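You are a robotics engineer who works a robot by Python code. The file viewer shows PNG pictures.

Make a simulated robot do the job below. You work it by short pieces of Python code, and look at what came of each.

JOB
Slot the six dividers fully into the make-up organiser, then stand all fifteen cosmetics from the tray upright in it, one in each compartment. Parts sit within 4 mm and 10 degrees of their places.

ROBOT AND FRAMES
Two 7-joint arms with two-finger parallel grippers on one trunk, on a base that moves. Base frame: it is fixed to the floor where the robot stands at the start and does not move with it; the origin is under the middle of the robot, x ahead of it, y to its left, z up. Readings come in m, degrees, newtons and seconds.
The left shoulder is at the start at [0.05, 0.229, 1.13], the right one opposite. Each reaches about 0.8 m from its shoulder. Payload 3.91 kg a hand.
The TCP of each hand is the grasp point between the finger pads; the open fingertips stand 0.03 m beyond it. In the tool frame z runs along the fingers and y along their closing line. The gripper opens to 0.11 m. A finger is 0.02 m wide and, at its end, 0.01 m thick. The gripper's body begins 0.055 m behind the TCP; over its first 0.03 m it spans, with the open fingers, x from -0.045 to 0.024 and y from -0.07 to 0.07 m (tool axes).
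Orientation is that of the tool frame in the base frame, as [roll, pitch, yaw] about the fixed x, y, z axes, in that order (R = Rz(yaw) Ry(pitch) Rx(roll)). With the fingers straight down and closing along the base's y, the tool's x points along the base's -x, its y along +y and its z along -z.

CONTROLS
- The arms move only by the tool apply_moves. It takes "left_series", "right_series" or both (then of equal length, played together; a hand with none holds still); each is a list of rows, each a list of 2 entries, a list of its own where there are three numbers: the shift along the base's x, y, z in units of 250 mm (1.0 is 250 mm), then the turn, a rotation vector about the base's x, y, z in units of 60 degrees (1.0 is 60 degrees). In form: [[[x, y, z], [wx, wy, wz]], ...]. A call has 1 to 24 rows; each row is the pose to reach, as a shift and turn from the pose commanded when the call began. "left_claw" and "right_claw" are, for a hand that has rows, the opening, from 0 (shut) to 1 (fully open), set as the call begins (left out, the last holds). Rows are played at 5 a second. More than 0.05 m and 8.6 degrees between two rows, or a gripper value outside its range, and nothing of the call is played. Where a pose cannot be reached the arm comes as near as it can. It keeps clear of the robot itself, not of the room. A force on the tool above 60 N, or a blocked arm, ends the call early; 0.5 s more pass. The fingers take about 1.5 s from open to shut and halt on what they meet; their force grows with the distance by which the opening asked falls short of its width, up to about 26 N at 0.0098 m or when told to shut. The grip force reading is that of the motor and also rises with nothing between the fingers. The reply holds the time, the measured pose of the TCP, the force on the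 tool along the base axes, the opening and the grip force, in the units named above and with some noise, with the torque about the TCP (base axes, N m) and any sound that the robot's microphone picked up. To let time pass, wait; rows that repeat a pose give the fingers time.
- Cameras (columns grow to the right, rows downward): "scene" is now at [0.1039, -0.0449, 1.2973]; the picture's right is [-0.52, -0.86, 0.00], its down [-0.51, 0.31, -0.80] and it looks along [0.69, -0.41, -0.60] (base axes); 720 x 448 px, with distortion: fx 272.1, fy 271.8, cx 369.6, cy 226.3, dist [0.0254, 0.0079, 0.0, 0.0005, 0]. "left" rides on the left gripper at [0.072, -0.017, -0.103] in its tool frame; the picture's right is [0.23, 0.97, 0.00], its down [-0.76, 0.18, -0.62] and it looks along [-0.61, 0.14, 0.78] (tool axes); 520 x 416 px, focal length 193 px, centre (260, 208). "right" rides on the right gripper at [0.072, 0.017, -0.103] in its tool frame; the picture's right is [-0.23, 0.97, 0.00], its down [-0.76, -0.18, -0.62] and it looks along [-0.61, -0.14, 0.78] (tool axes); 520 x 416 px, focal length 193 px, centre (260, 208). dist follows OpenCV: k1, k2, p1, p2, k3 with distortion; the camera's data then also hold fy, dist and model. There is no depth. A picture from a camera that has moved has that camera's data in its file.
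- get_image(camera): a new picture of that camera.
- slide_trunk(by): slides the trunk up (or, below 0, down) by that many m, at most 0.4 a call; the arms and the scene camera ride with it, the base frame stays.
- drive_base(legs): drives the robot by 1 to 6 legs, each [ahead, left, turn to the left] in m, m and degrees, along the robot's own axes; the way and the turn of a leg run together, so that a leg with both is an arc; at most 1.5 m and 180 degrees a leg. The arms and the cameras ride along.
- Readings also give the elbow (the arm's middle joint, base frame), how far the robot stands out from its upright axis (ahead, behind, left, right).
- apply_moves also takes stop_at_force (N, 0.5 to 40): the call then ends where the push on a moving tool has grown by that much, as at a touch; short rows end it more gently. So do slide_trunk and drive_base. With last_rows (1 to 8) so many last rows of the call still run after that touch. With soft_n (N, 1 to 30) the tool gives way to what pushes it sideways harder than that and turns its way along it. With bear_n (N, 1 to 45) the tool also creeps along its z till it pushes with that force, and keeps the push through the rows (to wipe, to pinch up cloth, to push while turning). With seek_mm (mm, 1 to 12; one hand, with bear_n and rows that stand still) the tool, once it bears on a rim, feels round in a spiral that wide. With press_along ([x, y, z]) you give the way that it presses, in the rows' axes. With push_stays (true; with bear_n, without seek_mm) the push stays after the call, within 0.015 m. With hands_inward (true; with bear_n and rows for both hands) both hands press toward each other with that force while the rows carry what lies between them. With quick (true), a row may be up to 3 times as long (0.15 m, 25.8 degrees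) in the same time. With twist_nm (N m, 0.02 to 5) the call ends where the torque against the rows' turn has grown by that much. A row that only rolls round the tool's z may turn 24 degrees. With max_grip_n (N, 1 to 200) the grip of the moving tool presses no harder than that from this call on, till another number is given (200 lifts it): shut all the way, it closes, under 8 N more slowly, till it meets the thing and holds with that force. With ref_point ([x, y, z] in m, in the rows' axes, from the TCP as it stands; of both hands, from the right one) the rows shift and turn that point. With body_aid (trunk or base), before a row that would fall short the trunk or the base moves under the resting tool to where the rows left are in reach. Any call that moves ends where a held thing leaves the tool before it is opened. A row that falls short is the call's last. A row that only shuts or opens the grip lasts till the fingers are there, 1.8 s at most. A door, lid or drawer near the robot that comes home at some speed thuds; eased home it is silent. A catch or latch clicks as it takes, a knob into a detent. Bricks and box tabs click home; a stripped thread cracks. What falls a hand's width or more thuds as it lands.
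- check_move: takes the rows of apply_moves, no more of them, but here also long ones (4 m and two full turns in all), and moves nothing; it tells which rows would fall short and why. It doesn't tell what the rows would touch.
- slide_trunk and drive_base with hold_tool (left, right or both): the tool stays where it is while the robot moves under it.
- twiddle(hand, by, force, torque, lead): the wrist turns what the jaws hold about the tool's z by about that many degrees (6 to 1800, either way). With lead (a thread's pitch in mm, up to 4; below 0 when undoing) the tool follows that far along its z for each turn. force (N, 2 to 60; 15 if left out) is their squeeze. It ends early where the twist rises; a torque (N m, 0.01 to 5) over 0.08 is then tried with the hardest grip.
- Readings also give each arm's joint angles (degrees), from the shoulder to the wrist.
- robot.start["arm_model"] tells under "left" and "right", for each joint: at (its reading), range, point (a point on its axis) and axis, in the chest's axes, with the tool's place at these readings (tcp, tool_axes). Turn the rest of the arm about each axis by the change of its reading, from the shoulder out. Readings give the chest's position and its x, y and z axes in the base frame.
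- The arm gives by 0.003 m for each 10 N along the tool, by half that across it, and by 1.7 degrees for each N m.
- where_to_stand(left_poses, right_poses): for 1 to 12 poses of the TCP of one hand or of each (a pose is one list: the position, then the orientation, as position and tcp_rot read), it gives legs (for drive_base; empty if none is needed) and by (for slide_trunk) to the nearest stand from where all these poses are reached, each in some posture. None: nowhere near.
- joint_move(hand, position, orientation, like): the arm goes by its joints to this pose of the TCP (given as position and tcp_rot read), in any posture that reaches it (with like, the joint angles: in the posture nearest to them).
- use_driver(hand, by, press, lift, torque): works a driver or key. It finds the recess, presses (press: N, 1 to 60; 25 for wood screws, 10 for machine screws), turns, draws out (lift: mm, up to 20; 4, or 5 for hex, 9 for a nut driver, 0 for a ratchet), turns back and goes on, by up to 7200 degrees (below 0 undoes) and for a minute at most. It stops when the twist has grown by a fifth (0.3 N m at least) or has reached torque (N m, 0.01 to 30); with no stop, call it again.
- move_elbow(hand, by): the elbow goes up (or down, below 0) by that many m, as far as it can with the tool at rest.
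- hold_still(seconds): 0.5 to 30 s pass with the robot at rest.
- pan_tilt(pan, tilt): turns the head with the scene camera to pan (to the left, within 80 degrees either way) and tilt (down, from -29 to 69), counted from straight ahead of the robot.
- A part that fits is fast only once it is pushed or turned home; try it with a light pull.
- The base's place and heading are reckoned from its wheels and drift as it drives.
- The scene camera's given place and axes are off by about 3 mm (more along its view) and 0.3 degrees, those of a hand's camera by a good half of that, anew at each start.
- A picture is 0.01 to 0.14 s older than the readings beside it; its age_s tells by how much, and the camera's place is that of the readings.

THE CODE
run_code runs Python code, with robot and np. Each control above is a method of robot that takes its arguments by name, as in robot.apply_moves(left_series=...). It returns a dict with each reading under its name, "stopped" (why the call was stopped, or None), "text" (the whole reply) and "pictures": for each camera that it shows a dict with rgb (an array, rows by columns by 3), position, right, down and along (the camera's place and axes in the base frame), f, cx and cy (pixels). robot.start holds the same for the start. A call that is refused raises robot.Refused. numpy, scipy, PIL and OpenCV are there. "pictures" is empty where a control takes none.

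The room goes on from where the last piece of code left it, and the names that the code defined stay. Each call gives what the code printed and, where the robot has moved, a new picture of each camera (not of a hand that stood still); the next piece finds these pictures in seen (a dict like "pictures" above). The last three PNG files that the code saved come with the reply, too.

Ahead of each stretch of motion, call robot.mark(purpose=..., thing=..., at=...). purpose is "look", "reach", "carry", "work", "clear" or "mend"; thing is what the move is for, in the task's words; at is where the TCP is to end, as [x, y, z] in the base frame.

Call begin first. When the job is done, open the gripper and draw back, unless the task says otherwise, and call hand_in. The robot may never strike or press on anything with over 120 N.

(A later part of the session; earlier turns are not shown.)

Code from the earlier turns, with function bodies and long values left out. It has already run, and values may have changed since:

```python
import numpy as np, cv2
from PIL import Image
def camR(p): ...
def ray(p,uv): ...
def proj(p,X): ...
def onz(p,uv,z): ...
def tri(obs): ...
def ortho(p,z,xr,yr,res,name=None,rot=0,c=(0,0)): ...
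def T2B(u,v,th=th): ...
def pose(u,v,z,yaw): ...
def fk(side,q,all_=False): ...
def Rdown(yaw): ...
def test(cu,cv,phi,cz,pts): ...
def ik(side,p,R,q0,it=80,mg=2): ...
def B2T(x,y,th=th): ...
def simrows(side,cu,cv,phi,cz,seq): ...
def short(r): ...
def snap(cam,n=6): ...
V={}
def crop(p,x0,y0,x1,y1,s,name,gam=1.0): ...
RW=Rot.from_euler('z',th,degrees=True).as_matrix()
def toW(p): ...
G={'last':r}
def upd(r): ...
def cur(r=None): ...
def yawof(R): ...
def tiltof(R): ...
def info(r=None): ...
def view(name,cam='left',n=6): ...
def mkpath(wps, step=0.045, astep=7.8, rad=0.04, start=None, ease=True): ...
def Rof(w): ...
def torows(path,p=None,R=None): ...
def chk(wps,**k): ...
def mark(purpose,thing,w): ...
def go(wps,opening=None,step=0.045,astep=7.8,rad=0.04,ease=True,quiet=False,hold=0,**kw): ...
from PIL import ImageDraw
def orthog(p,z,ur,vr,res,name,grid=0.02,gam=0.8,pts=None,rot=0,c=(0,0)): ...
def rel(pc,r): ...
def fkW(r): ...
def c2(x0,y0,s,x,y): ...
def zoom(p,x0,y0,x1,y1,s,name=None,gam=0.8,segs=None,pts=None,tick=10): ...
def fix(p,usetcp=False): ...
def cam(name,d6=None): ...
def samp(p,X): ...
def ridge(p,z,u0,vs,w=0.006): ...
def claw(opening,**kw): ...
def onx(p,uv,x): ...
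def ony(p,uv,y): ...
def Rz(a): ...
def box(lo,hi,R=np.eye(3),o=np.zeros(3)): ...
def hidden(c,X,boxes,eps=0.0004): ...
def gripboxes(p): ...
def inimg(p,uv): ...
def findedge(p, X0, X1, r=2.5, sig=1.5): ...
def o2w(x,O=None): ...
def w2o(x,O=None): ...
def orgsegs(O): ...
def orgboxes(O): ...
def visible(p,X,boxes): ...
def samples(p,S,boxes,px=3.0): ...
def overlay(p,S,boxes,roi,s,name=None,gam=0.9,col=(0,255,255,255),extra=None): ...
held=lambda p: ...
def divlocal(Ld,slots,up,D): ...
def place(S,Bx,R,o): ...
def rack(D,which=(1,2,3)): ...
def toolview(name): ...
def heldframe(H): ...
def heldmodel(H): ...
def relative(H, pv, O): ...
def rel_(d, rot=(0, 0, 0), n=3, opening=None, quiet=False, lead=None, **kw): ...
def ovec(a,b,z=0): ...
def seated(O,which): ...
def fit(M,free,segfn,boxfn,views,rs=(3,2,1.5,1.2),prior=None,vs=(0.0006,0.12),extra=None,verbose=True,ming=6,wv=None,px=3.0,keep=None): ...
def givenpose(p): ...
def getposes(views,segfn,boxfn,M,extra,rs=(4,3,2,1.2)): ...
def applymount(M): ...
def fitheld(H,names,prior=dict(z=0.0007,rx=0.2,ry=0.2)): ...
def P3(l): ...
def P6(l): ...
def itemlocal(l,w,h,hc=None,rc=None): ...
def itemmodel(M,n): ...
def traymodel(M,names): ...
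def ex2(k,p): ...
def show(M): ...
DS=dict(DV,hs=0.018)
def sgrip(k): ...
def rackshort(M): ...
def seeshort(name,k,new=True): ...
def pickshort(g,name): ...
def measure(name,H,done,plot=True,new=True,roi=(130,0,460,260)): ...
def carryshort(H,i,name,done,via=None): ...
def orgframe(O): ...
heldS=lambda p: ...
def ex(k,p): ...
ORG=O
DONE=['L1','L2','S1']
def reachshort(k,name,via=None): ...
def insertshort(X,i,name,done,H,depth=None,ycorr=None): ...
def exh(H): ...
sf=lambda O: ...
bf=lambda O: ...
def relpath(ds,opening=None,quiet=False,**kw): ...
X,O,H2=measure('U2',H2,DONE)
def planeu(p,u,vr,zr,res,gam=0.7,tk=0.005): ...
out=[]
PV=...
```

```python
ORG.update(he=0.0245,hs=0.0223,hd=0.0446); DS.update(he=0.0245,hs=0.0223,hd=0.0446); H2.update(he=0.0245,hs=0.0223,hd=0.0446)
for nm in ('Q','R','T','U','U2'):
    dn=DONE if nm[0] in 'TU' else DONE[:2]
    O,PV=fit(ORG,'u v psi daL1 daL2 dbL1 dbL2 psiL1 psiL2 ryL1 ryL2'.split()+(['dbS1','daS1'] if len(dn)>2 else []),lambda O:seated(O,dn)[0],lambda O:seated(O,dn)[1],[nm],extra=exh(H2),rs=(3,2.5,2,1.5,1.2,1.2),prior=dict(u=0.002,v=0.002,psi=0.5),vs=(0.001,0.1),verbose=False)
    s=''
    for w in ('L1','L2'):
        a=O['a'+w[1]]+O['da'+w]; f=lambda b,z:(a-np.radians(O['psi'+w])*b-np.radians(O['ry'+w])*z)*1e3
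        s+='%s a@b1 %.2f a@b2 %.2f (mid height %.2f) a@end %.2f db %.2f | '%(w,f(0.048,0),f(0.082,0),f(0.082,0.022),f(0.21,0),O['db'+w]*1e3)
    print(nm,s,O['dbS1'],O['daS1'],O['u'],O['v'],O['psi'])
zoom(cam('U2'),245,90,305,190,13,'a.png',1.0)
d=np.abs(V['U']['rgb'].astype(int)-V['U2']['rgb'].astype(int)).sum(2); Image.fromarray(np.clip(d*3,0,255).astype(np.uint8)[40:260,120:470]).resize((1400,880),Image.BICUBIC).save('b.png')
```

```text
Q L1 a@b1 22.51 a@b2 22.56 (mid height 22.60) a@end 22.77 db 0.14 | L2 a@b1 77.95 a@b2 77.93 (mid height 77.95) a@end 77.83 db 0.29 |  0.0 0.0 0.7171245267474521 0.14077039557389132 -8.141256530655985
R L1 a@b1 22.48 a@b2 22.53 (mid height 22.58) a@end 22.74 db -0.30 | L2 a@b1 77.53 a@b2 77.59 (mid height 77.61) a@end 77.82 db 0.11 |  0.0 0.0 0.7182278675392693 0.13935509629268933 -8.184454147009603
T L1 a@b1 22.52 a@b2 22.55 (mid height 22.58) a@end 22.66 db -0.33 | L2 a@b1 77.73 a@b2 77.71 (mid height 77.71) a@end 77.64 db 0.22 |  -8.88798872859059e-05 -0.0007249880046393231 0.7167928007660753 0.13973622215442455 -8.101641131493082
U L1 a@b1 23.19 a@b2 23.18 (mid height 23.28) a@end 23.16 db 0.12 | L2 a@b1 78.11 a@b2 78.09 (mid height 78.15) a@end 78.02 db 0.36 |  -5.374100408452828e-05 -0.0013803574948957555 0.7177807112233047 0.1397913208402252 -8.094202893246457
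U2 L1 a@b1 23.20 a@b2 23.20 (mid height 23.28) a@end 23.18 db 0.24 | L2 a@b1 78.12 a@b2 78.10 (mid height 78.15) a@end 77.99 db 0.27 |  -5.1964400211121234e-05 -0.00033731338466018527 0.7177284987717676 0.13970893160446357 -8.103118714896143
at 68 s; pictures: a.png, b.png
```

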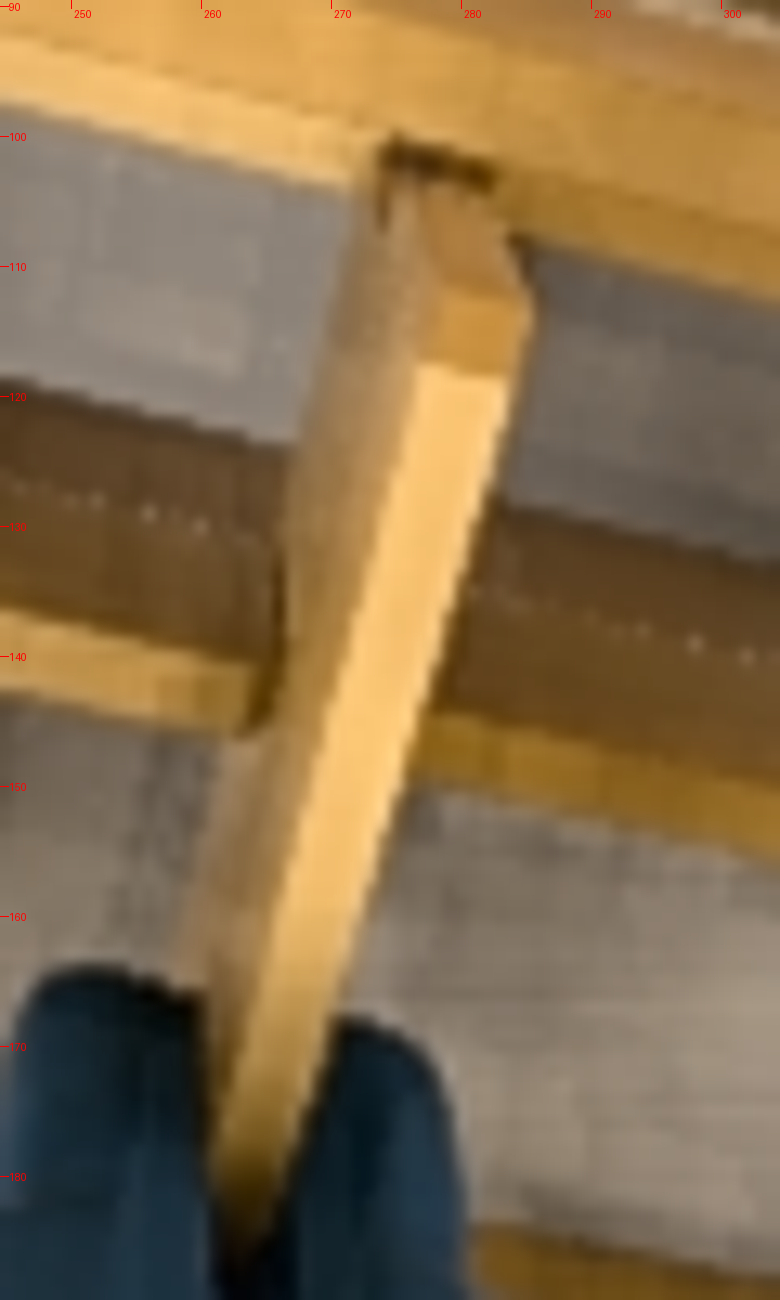

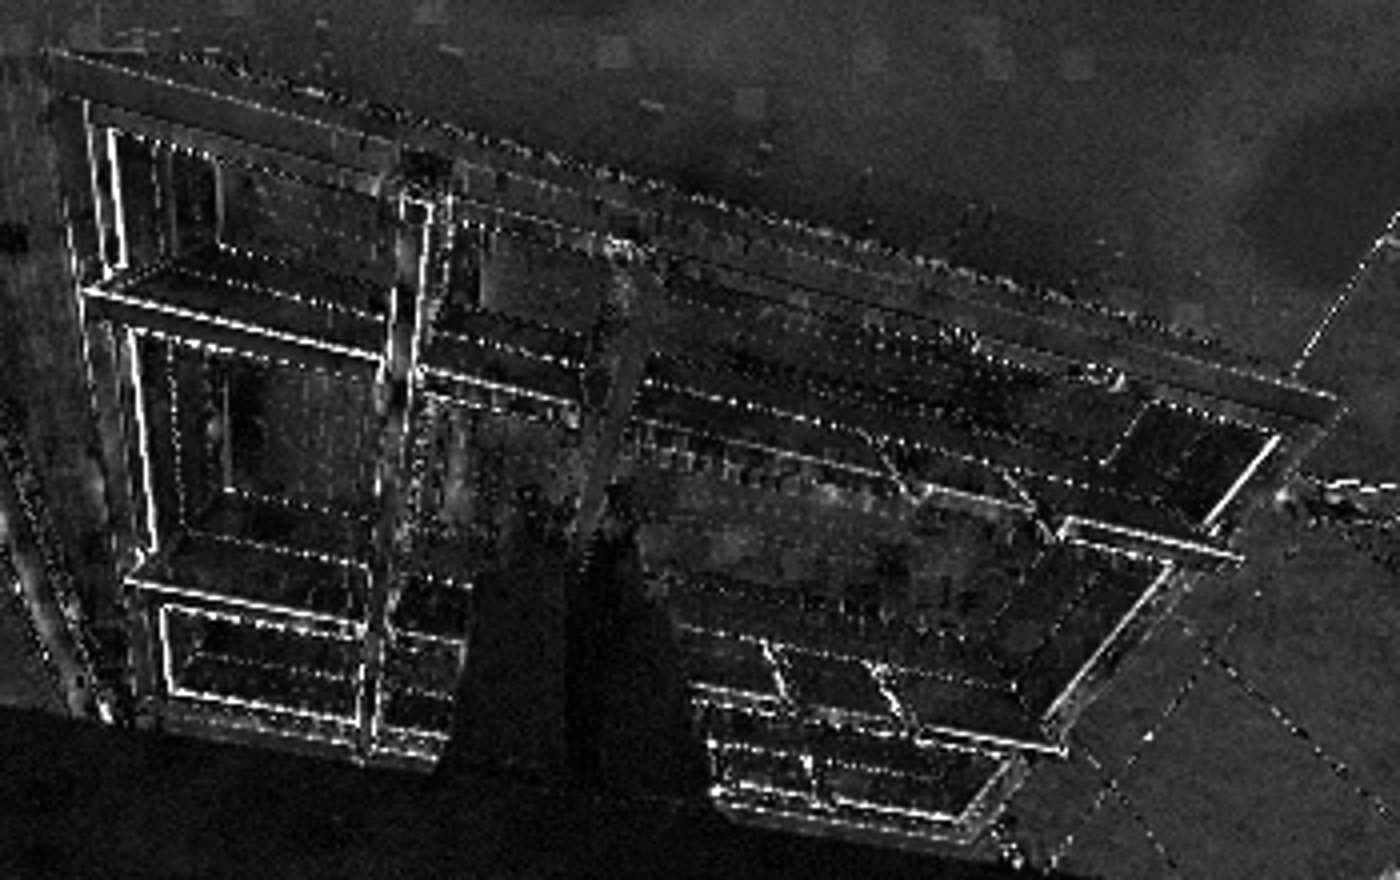

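```python
Hc=dict(DS,kind='S',x=0.0492,y=-0.0004,z=0.0083,rx=0.,ry=0.,psi=0.)
Hc,PT=fitheld(Hc,['P2','Q','R'],prior=dict(z=0.001,rx=0.2,ry=0.2))
Hd,PT=fitheld(dict(Hc,x=0.0496),['S2','T','U','U2'],prior=dict(z=0.001,rx=0.2,ry=0.2))
for nm,Hx in (('Q',Hc),('R',Hc),('T',Hd),('U',Hd),('U2',Hd)):
    dn=DONE if nm[0] in 'TU' else DONE[:2]
    O,PV=fit(ORG,'u v psi daL1 daL2 dbL1 dbL2 psiL1 psiL2 ryL1 ryL2'.split()+(['dbS1','daS1'] if len(dn)>2 else []),lambda O:seated(O,dn)[0],lambda O:seated(O,dn)[1],[nm],extra=exh(H2),rs=(3,2.5,2,1.5,1.2,1.2),prior=dict(u=0.002,v=0.002,psi=0.5),vs=(0.001,0.1),verbose=False)
    X,t,Rt=relative(Hx,PV[nm],O); print(nm,(X[4:]*1000).round(2).ravel(),(w2o(t,O)*1000).round(2))
o=[]
for k,Hx in (('P2',Hc),('S2',Hd)):
    o.append(np.array(overlay(cam(toolview(k)),*heldmodel(Hx),(250,95,295,170),14,None,gam=0.55)))
Image.fromarray(np.concatenate(o,1)).save('a.png')
```

```text
x=0.0490(0.0002) y=-0.0001(0.0001) z=0.0084(0.0008) rx=0.0023(0.1131) ry=-0.0102(0.1871) psi=-0.0369(0.1631)
   T_P2 54 mad 0.06 [-0. -0.  0.] [ 0. -0.  0.]
   T_Q 56 mad 0.18 [-0.  0. -0.] [-0. -0. -0.]
   T_R 51 mad 0.11 [ 0. -0.  0.] [-0.  0. -0.]
x=0.0495(0.0002) y=-0.0004(0.0001) z=0.0092(0.0008) rx=-0.1036(0.0980) ry=-0.0190(0.1849) psi=0.0252(0.1298)
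   T_S2 54 mad 0.12 [-0. -0.  0.] [ 0. -0.  0.]
   T_T 59 mad 0.12 [ 0. -0.  0.] [0. 0. 0.]
   T_U 58 mad 0.10 [ 0.  0. -0.] [-0.  0. -0.]
   T_U2 58 mad 0.11 [-0.  0. -0.] [-0. -0. -0.]
Q [  0.14  48.01  15.55 112.72  48.55  15.74] [49.08 48.55 68.61]
R [ -0.1   47.32 -34.68 112.49  47.96 -34.61] [48.91 47.8  18.32]
T [  1.09  81.61  13.61 113.67  80.59  13.41] [50.7  81.57 67.35]
U [  0.43  81.95 -13.83 113.01  81.89 -13.97] [50.01 82.24 39.94]
U2 [  0.42  82.1  -14.29 113.    82.05 -14.3 ] [49.94 82.41 39.54]
at 68 s; pictures: a.png
```

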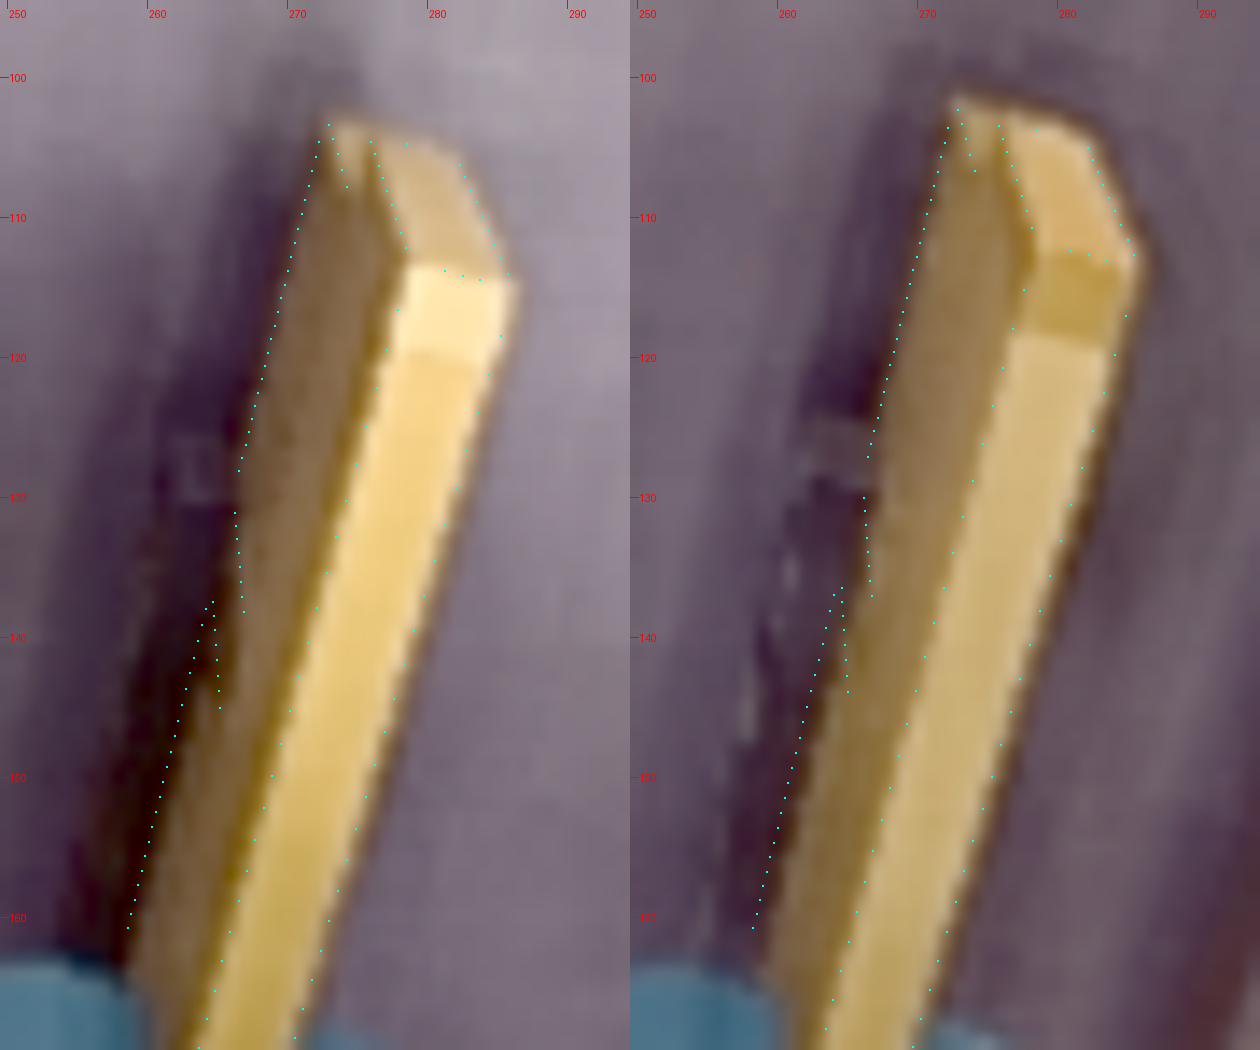

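```python
o=[]
for k,Hx in (('Q',Hc),('T',Hd)):
    o.append(np.array(zoom(cam(k),250,95,295,170,14,None,gam=1.2)))
Image.fromarray(np.concatenate(o,1)).save('a.png')
```

```text
at 68 s; pictures: a.png
```

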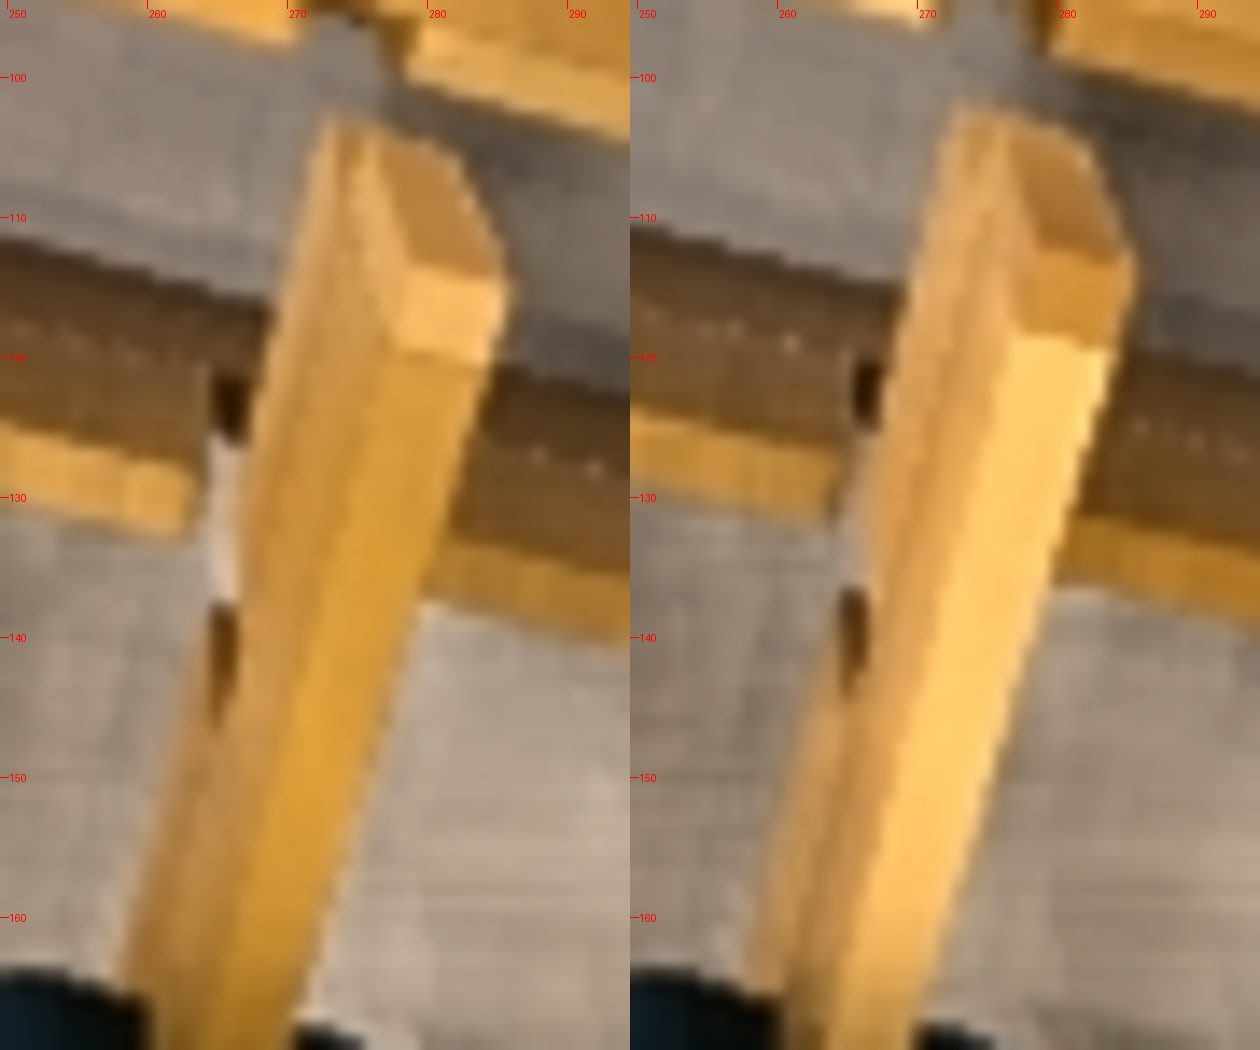

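```python
H2=Hd
r=relpath([ovec(-0.0005,-0.0001,0.0008),ovec(-0.0008,-0.0002,0.0005)]+[ovec(-0.0008,-0.0002,-z) for z in (0.001,0.003,0.006,0.01,0.0145,0.019,0.023)],stop_at_force=5)
X,O,H2=measure('U3',H2,DONE)
```

```text
t 69.5 pos [0.7775 0.2142 0.9524] yaw -8.10 tilt [ 0.06 -0.31] F [-0.7 -0.6  0.7] T [ 0.03  0.   -0.02] open 0.0029 gf 26.2 
  q [75.8, 118.6, -85.2, 91.3, 96.5, -81.9, 15.4] chest z 1.1469 stopped stopped in row 6 (left hand): the force on the tool changed by as much as was asked; the commanded pose now lies on the row's line, as far along as the tool got
  EXTRA ["left joints allow a turn about the tool's z of: [180.0, -160.0]", "stopped in row 6 (left hand): the force on the tool changed by as much as was asked; the commanded pose now lies on the row's line, as far along as the tool got"]
u=0.7175(0.0009) v=0.1399(0.0009) psi=-8.1263(0.1441)
   U3 1061 mad 0.23 [ 0.   0.  -0.6] [ 0.   -0.22 -0.  ]
x=0.0496(0.0002) y=-0.0004(0.0001) z=0.0093(0.0004) rx=-0.1035(0.1141) ry=-0.0227(0.1480) psi=-0.0497(0.2423)
   T_U3 58 mad 0.09 [-0.  0. -0.] [-0.  0.  0.]
[[ -0.2  81.7  29.2]
 [112.4  81.9  30.3]
 [  0.1  81.8   4.7]
 [112.7  81.9   5.8]
 [  0.3  81.8 -15.4]
 [112.9  81.9 -14.3]] 
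 tcp [0.7779 0.2142 0.9521] yaw -8.10 [ 0.0567 -0.5349]
at 69 s; pictures: scene, a.png
```

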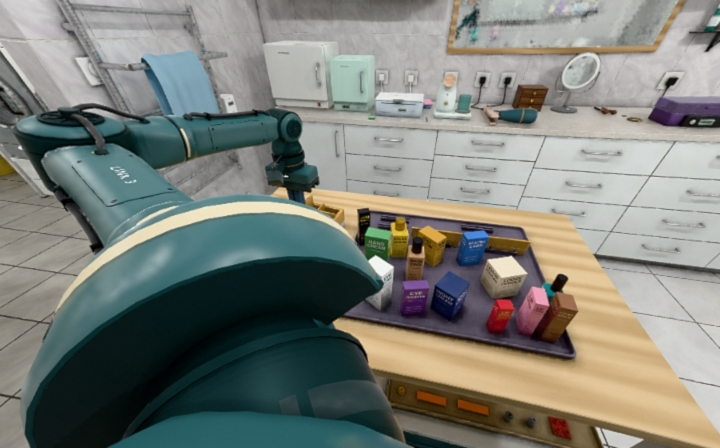

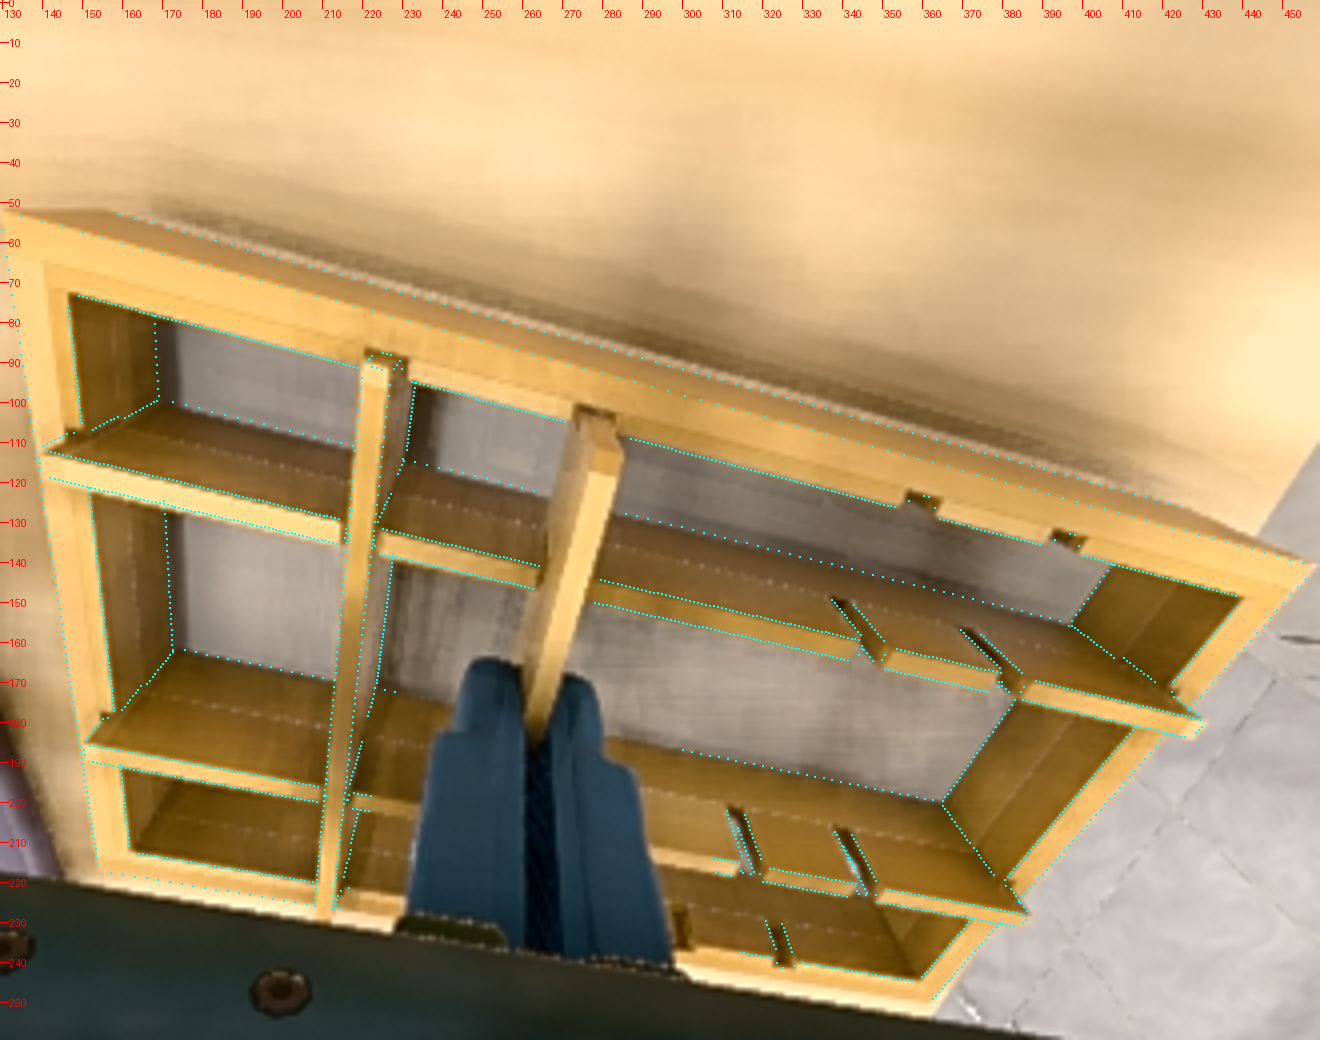

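```python
def measure(name,H,done,plot=True,new=True,roi=(130,0,460,260)):
    if new: view(name)
    sf=lambda O:seated(O,done)[0]; bf=lambda O:seated(O,done)[1]
    fr=[k+w for w in done for k in (('da','db') if w[0]=='L' else ('db',))]
    O,PV=fit(ORG,['u','v','psi']+fr,sf,bf,[name],extra=exh(H),rs=(3.5,2.5,1.5,1.2,1.2),prior=dict(u=0.002,v=0.002,psi=0.5,**{k:0.0006 for k in fr}),vs=(0.001,0.1))
    H2,PT=fit(H,['x','y','z','rx','ry','psi'],lambda H:heldmodel(H)[0],lambda H:heldmodel(H)[1],[toolview(name)],vs=(1e-6,1e-4),prior=dict(z=0.0004,rx=0.15,ry=0.15,psi=0.15),rs=(1.5,1.2))
    X,t,Rt=relative(H2,PV[name],O); print((X*1000).round(2),'\n tcp',t,'yaw %.2f'%yawof(Rt),tiltof(Rt)[:2])
    if plot: overlay(PV[name],sf(O),bf(O)+exh(H)(0,PV[name]),roi,4,'a.png')
    return X,O,H2
r=relpath([ovec(-0.0001,0,0.002),ovec(-0.0003,0,0.004)])
X,O,H2=measure('U4',H2,DONE)
```

```text
t 70.3 pos [0.7788 0.2156 0.9551] yaw -8.10 tilt [-0.18  0.13] F [ 0.2  0.3 -0.9] T [0.01 0.01 0.  ] open 0.0029 gf 26.3 
  q [75.7, 118.4, -84.5, 90.8, 96.8, -83.0, 15.2] chest z 1.147 stopped None
  EXTRA ["left joints allow a turn about the tool's z of: [180.0, -160.0]"]
u=0.7180(0.0009) v=0.1412(0.0009) psi=-8.1377(0.0993) daL1=0.0006(0.0000) dbL1=0.0003(0.0001) daL2=-0.0001(0.0001) dbL2=0.0003(0.0001) dbS1=-0.0000(0.0001)
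   U4 1092 mad 0.12 [-0.1 -0.3  0.9] [ 0.16 -0.04 -0.  ]
x=0.0496(0.0002) y=-0.0004(0.0001) z=0.0093(0.0004) rx=-0.1020(0.1169) ry=-0.0228(0.1477) psi=-0.0682(0.1294)
   T_U4 58 mad 0.11 [-0.  0. -0.] [-0. -0.  0.]
[[ -0.02  81.94  33.65]
 [112.56  82.15  33.6 ]
 [ -0.04  81.92   9.15]
 [112.55  82.13   9.1 ]
 [ -0.05  81.91 -10.95]
 [112.54  82.11 -11.  ]] 
 tcp [0.7788 0.2156 0.9561] yaw -8.10 [-0.0195  0.0836]
at 70 s; pictures: scene, left, a.png
```

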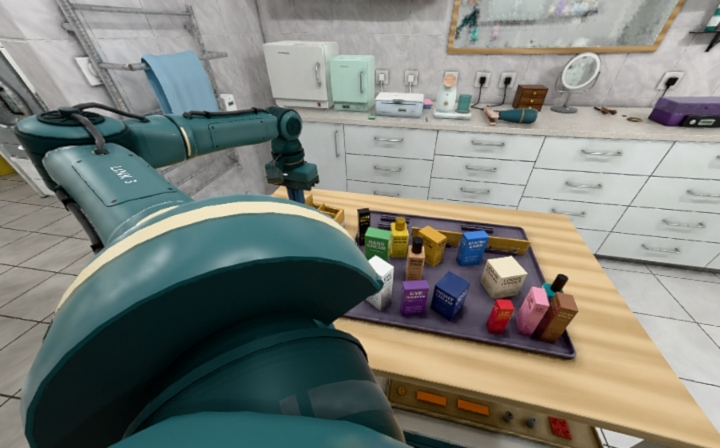

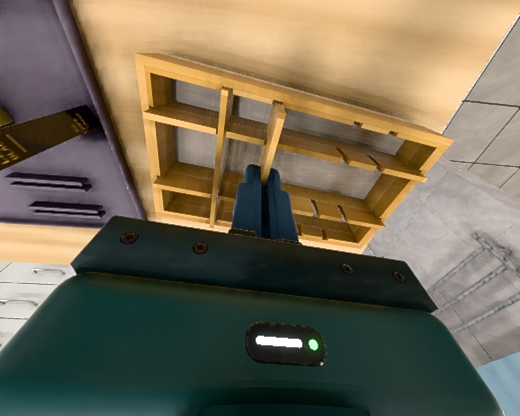

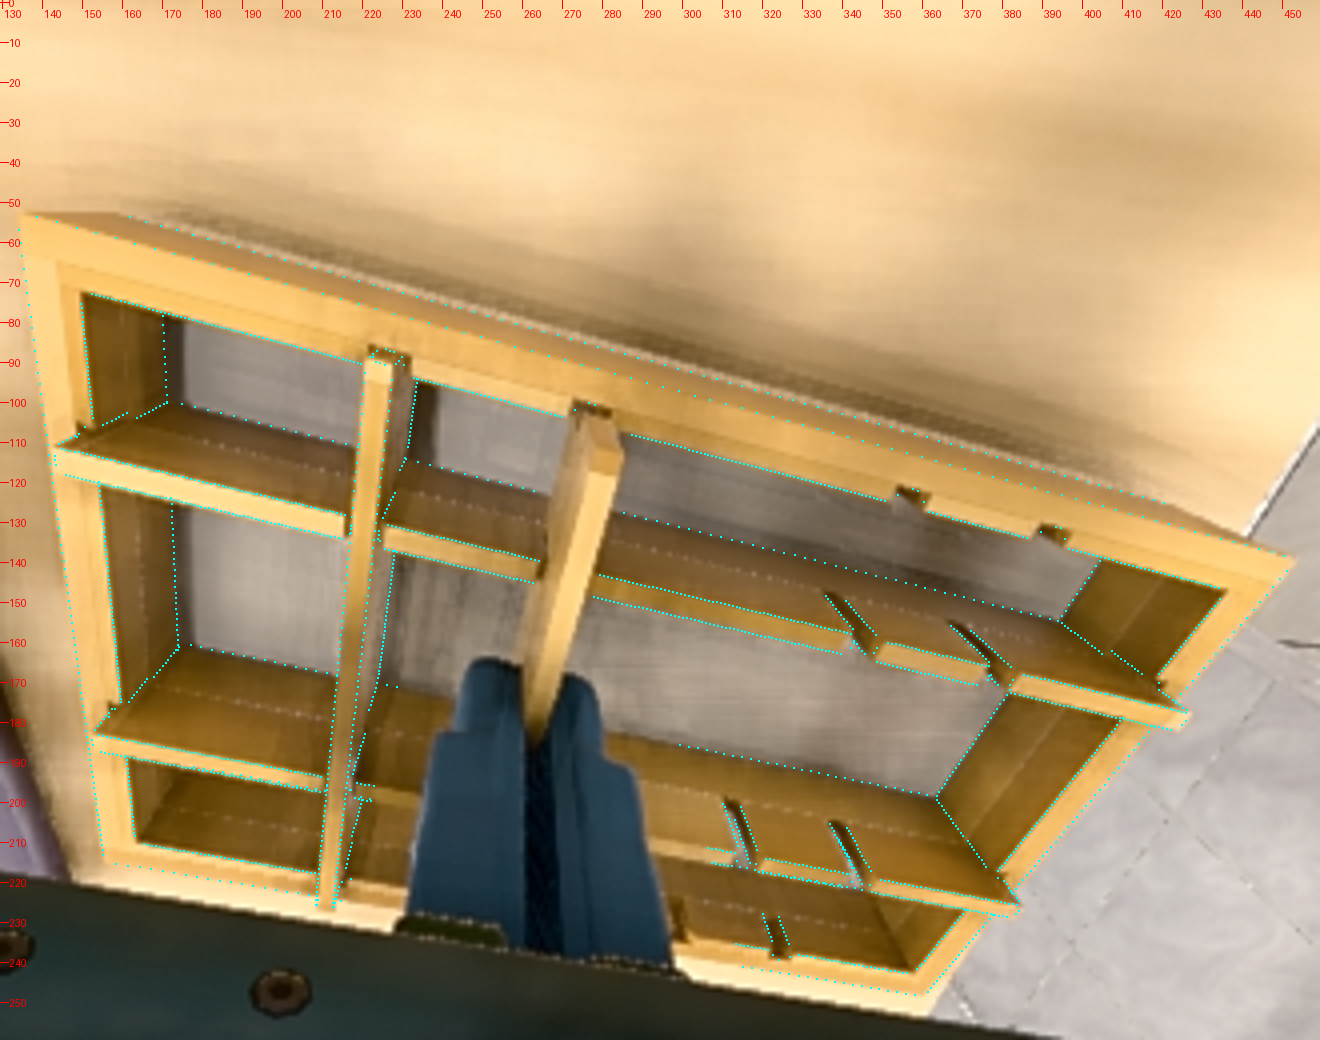

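```python
mark('work','short divider',(0.7785,0.2145,0.932))
r=relpath([ovec(-0.0001,-0.0002,-z) for z in (0.002,0.005,0.009,0.013,0.0175,0.022,0.026)],stop_at_force=4)
X,O,H2=measure('U5',H2,DONE)
```

```text
t 71.5 pos [0.7784 0.2139 0.9532] yaw -8.10 tilt [-0.17  0.23] F [-0.8  0.8  0.4] T [-0.03  0.03 -0.05] open 0.0029 gf 26.3 
  q [75.5, 118.2, -85.1, 90.8, 96.9, -82.2, 15.1] chest z 1.1469 stopped stopped in row 4 (left hand): the force on the tool changed by as much as was asked; the commanded pose now lies on the row's line, as far along as the tool got
  EXTRA ["left joints allow a turn about the tool's z of: [180.0, -160.0]", "stopped in row 4 (left hand): the force on the tool changed by as much as was asked; the commanded pose now lies on the row's line, as far along as the tool got"]
u=0.7176(0.0009) v=0.1399(0.0009) psi=-8.0874(0.0993) daL1=0.0006(0.0000) dbL1=0.0003(0.0001) daL2=-0.0001(0.0001) dbL2=0.0002(0.0001) dbS1=-0.0000(0.0001)
   U5 1058 mad 0.12 [-0.   0.  -1.2] [ 0.15 -0.02 -0.  ]
x=0.0496(0.0002) y=-0.0005(0.0001) z=0.0093(0.0004) rx=-0.1166(0.1149) ry=-0.0456(0.1484) psi=-0.0915(0.1295)
   T_U5 57 mad 0.13 [ 0.  0. -0.] [0. 0. 0.]
[[  0.07  81.67  29.69]
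 [112.65  81.82  29.45]
 [  0.02  81.64   5.19]
 [112.6   81.79   4.95]
 [ -0.03  81.62 -14.91]
 [112.56  81.77 -15.15]] 
 tcp [0.7784 0.2142 0.9521] yaw -8.10 [-0.0247  0.205 ]
at 72 s; pictures: scene, left, a.png
```

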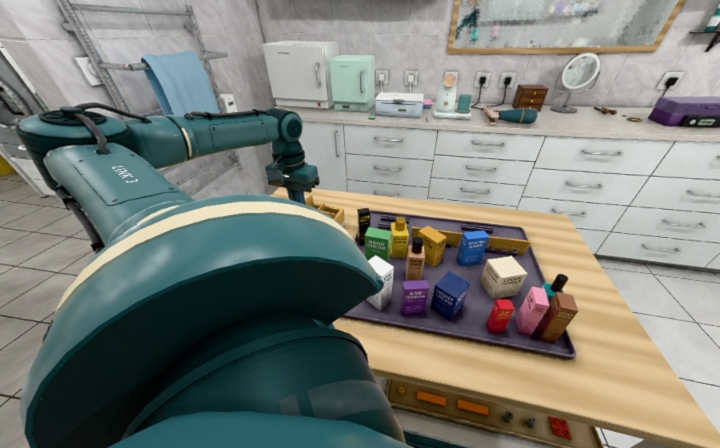

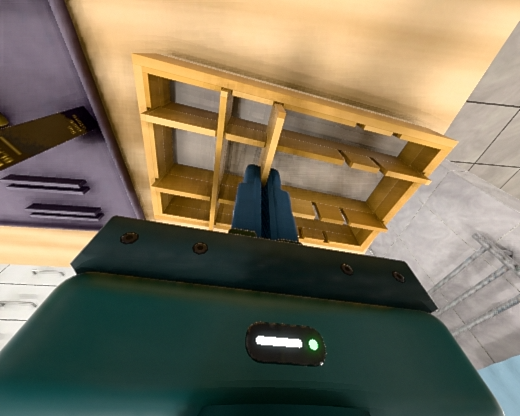

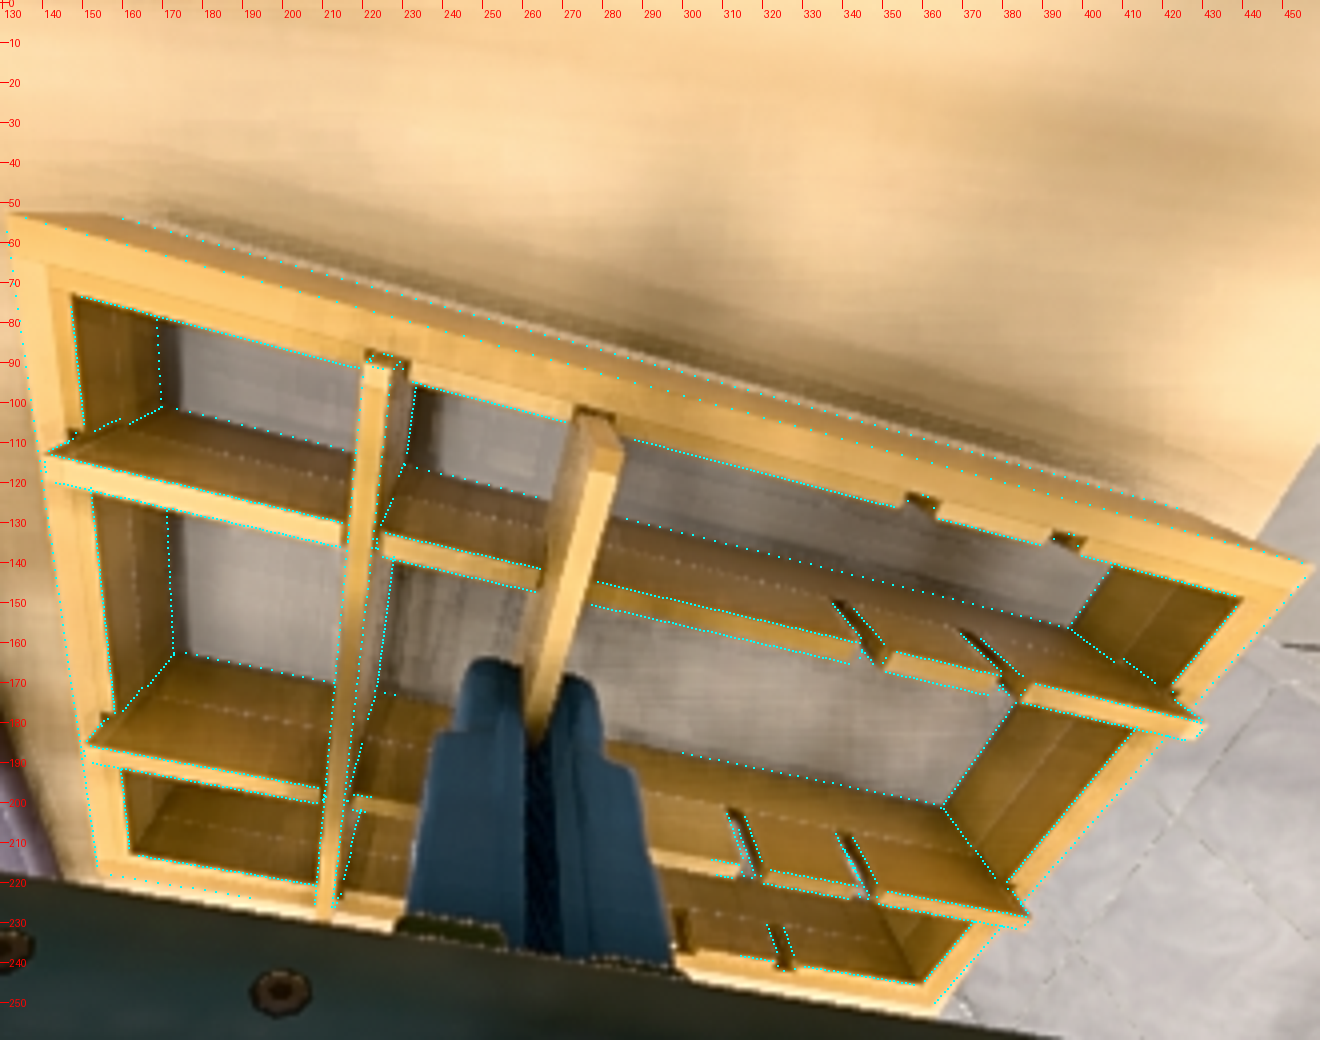

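```python
mark('mend','short divider',(0.7787,0.2142,0.932))
r=relpath([ovec(a*1e-3,0,-z*1e-3) for a,z in [(0.1,0.5),(0.25,0.7),(0.4,0.8),(0.55,0.9),(0.65,1.1),(0.55,2),(0.4,4),(0.3,7),(0.3,11),(0.3,15),(0.3,19),(0.3,22)]],stop_at_force=6)
X,O,H2=measure('U6',H2,DONE)
```

```text
t 73.8 pos [0.7773 0.215  0.9512] yaw -8.00 tilt [-0.11 -0.09] F [-2.9  0.6  0.3] T [-0.    0.03 -0.01] open 0.0029 gf 25.6 
  q [75.4, 118.4, -85.3, 91.0, 96.8, -81.7, 15.3] chest z 1.1469 stopped stopped in row 9 (left hand): the force on the tool changed by as much as was asked; the commanded pose now lies on the row's line, as far along as the tool got
  EXTRA ["left joints allow a turn about the tool's z of: [180.0, -160.0]", "stopped in row 9 (left hand): the force on the tool changed by as much as was asked; the commanded pose now lies on the row's line, as far along as the tool got"]
u=0.7171(0.0009) v=0.1404(0.0009) psi=-8.0598(0.0994) daL1=0.0006(0.0000) dbL1=0.0004(0.0001) daL2=-0.0001(0.0001) dbL2=0.0003(0.0001) dbS1=-0.0001(0.0001)
   U6 1044 mad 0.13 [ 0.1 -0.1 -0.1] [ 0.1   0.02 -0.  ]
x=0.0497(0.0002) y=-0.0005(0.0001) z=0.0094(0.0004) rx=-0.1371(0.1140) ry=-0.0643(0.1486) psi=-0.1085(0.1286)
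   T_U6 58 mad 0.12 [-0.  0. -0.] [0. 0. 0.]
[[ -0.42  81.82  28.4 ]
 [112.16  82.15  28.71]
 [ -0.35  81.82   3.9 ]
 [112.23  82.15   4.21]
 [ -0.3   81.83 -16.2 ]
 [112.28  82.15 -15.89]] 
 tcp [0.7773 0.215  0.9511] yaw -8.00 [-0.015  -0.0604]
at 74 s; pictures: scene, a.png
```

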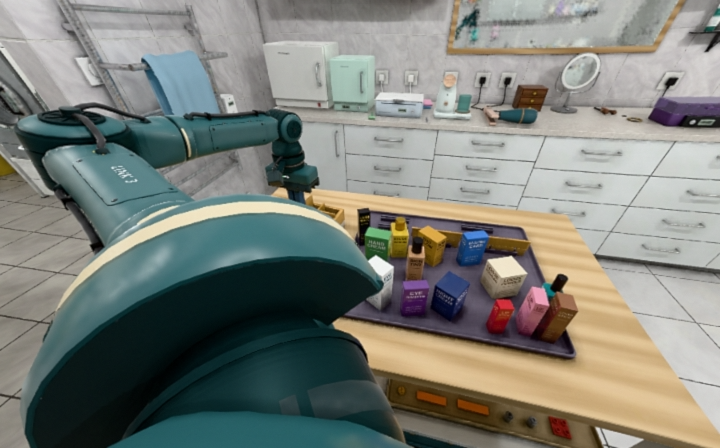

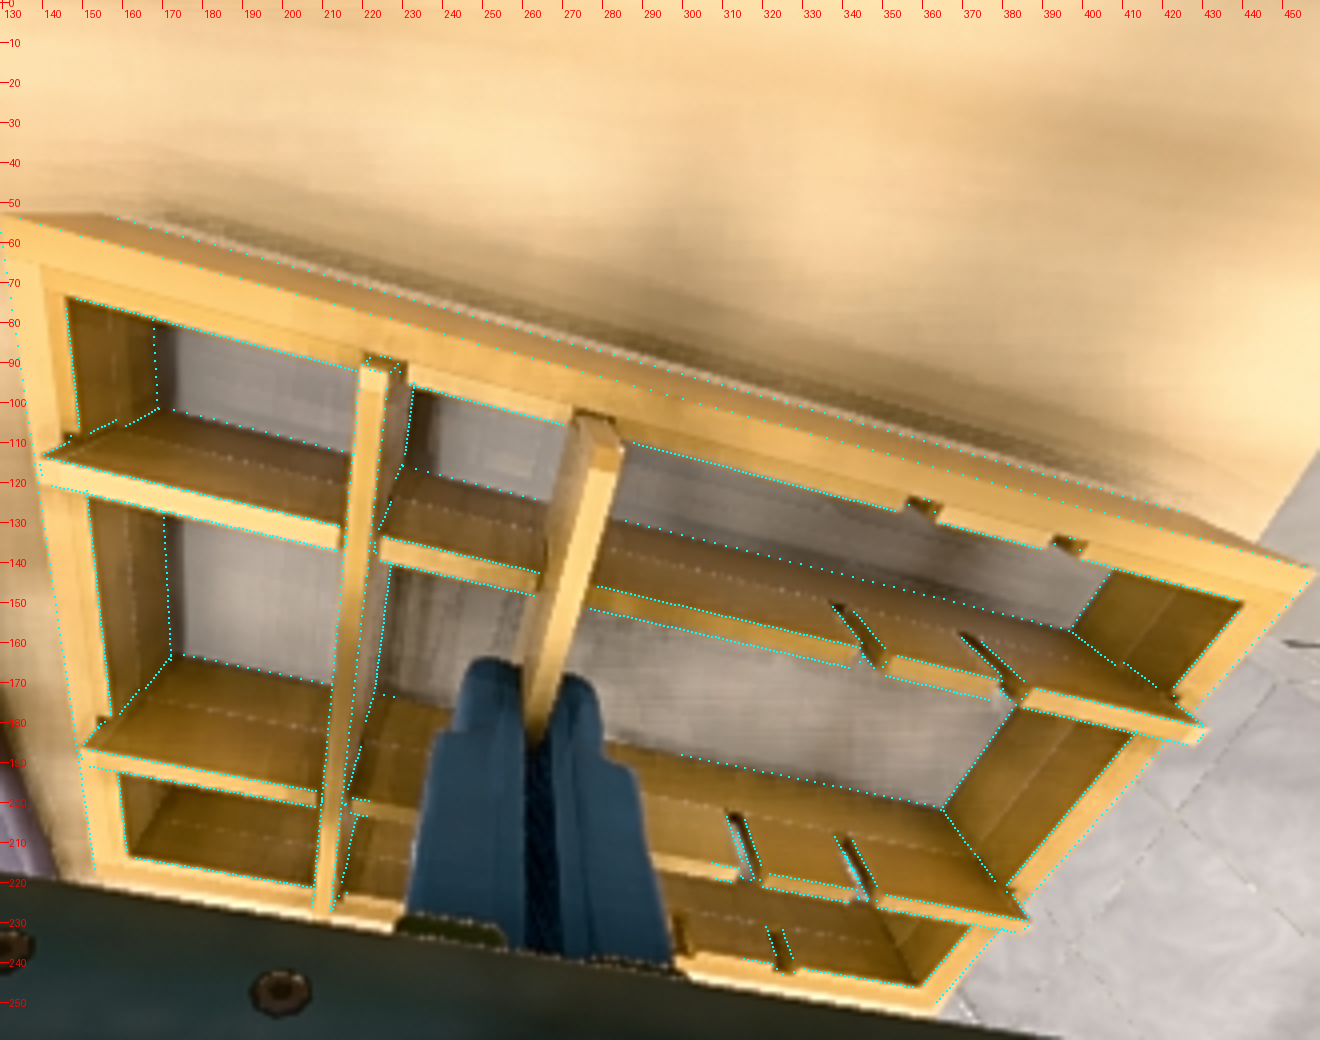

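```python
r=relpath([ovec(a*1e-3,0,-z*1e-3) for a,z in [(-0.5,0),(-0.8,0.3),(-0.8,2),(-0.8,5),(-0.8,9),(-0.8,13),(-0.8,17),(-0.8,21)]],stop_at_force=6)
X,O,H2=measure('U7',H2,DONE)
```

```text
t 75.3 pos [0.7776 0.2146 0.9505] yaw -8.00 tilt [-0.24 -0.27] F [ 0.3  0.9 -0.2] T [ 0.02 -0.05  0.04] open 0.0029 gf 25.8 
  q [75.4, 118.7, -85.5, 91.4, 96.9, -81.1, 15.3] chest z 1.1469 stopped stopped in row 5 (left hand): the force on the tool changed by as much as was asked; the commanded pose now lies on the row's line, as far along as the tool got
  EXTRA ["left joints allow a turn about the tool's z of: [180.0, -160.0]", "stopped in row 5 (left hand): the force on the tool changed by as much as was asked; the commanded pose now lies on the row's line, as far along as the tool got"]
u=0.7177(0.0009) v=0.1401(0.0009) psi=-8.1481(0.0994) daL1=0.0002(0.0000) dbL1=0.0001(0.0002) daL2=-0.0001(0.0001) dbL2=0.0002(0.0001) dbS1=-0.0001(0.0001)
   U7 1039 mad 0.13 [-0.  -0.  -0.4] [ 0.07 -0.03 -0.  ]
x=0.0497(0.0003) y=-0.0005(0.0001) z=0.0095(0.0004) rx=-0.1479(0.1156) ry=-0.0805(0.1487) psi=-0.1270(0.1293)
   T_U7 57 mad 0.12 [-0.  0. -0.] [0. 0. 0.]
[[ -0.88  81.65  27.23]
 [111.69  82.19  28.08]
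 [ -0.7   81.6    2.73]
 [111.88  82.14   3.58]
 [ -0.55  81.57 -17.37]
 [112.03  82.11 -16.52]] 
 tcp [0.7777 0.2147 0.9502] yaw -8.00 [-0.1706 -0.302 ]
at 75 s; pictures: scene, a.png
```

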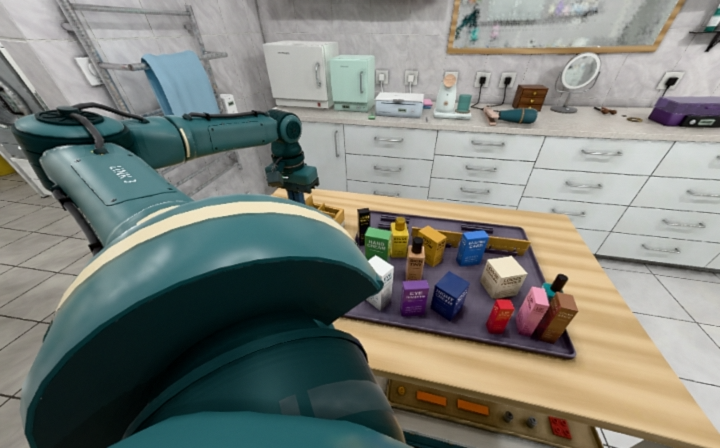

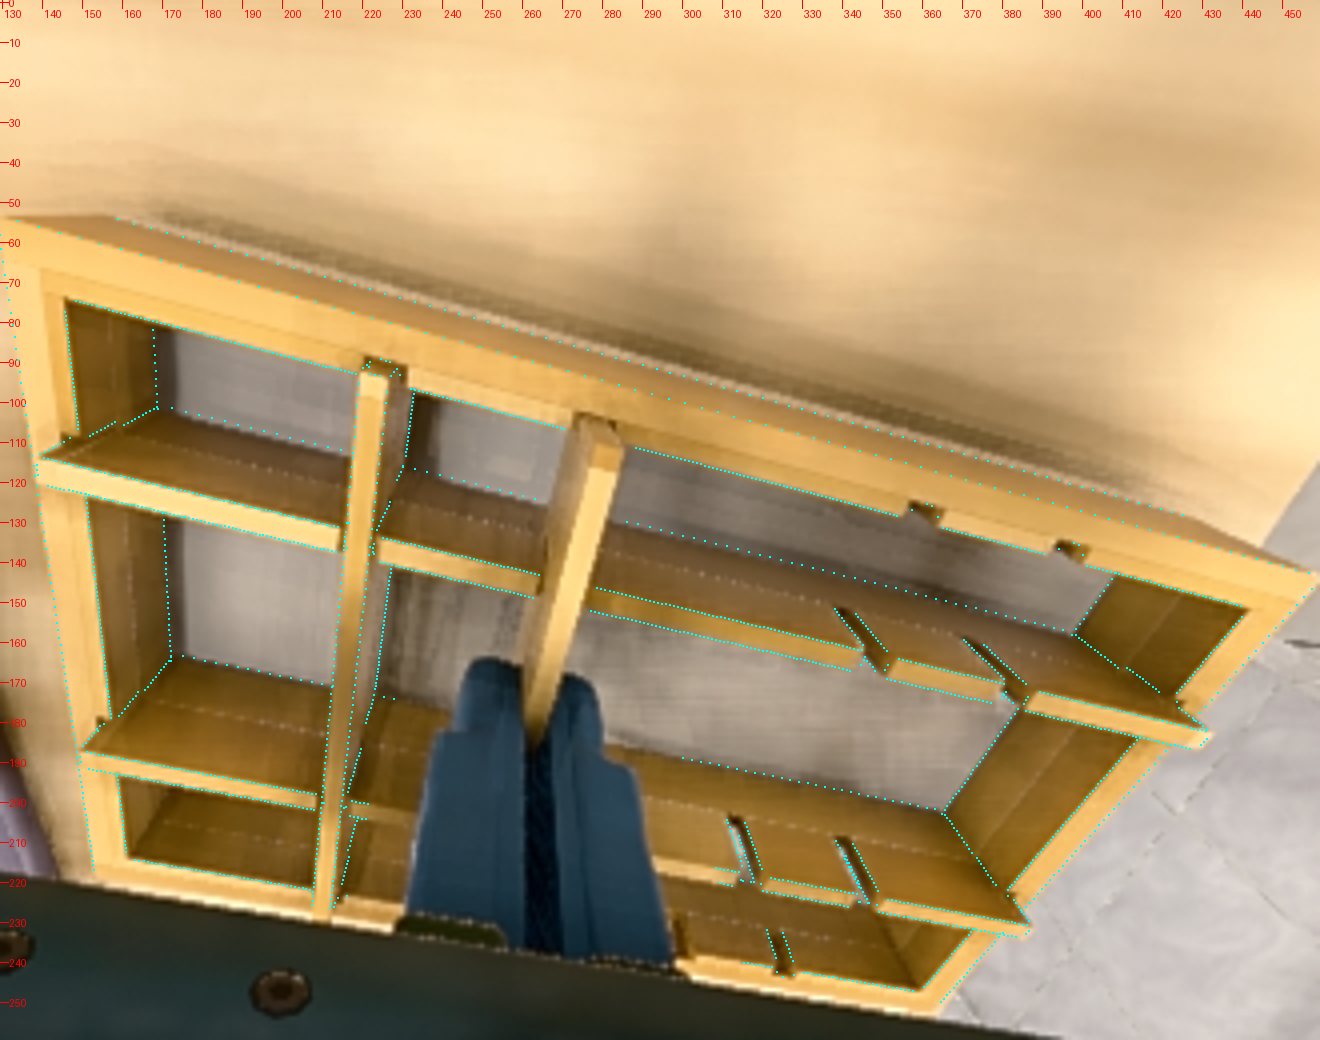

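```python
rows=[planeu(cam(k),u,(-0.095,0.055),(0.86,0.92),0.0002,0.6,0.01) for k,u in [('I',0.8346),('I',0.8746),('Q',0.8746),('R',0.8746),('P',0.873),('A',0.8746)]]
Image.fromarray(np.concatenate([np.concatenate(rows[i:i+2],1) for i in (0,2,4)])).save('a.png')
o=[np.array(zoom(cam(k),250,95,295,190,10,None,gam=1.0)) for k in ('U','U4','U7')]
Image.fromarray(np.concatenate(o,1)).save('b.png')
view('U7s','scene',3); zoom(cam('U7s'),270,150,380,250,10,'c.png')
```

```text
at 75 s; pictures: a.png, b.png, c.png
```

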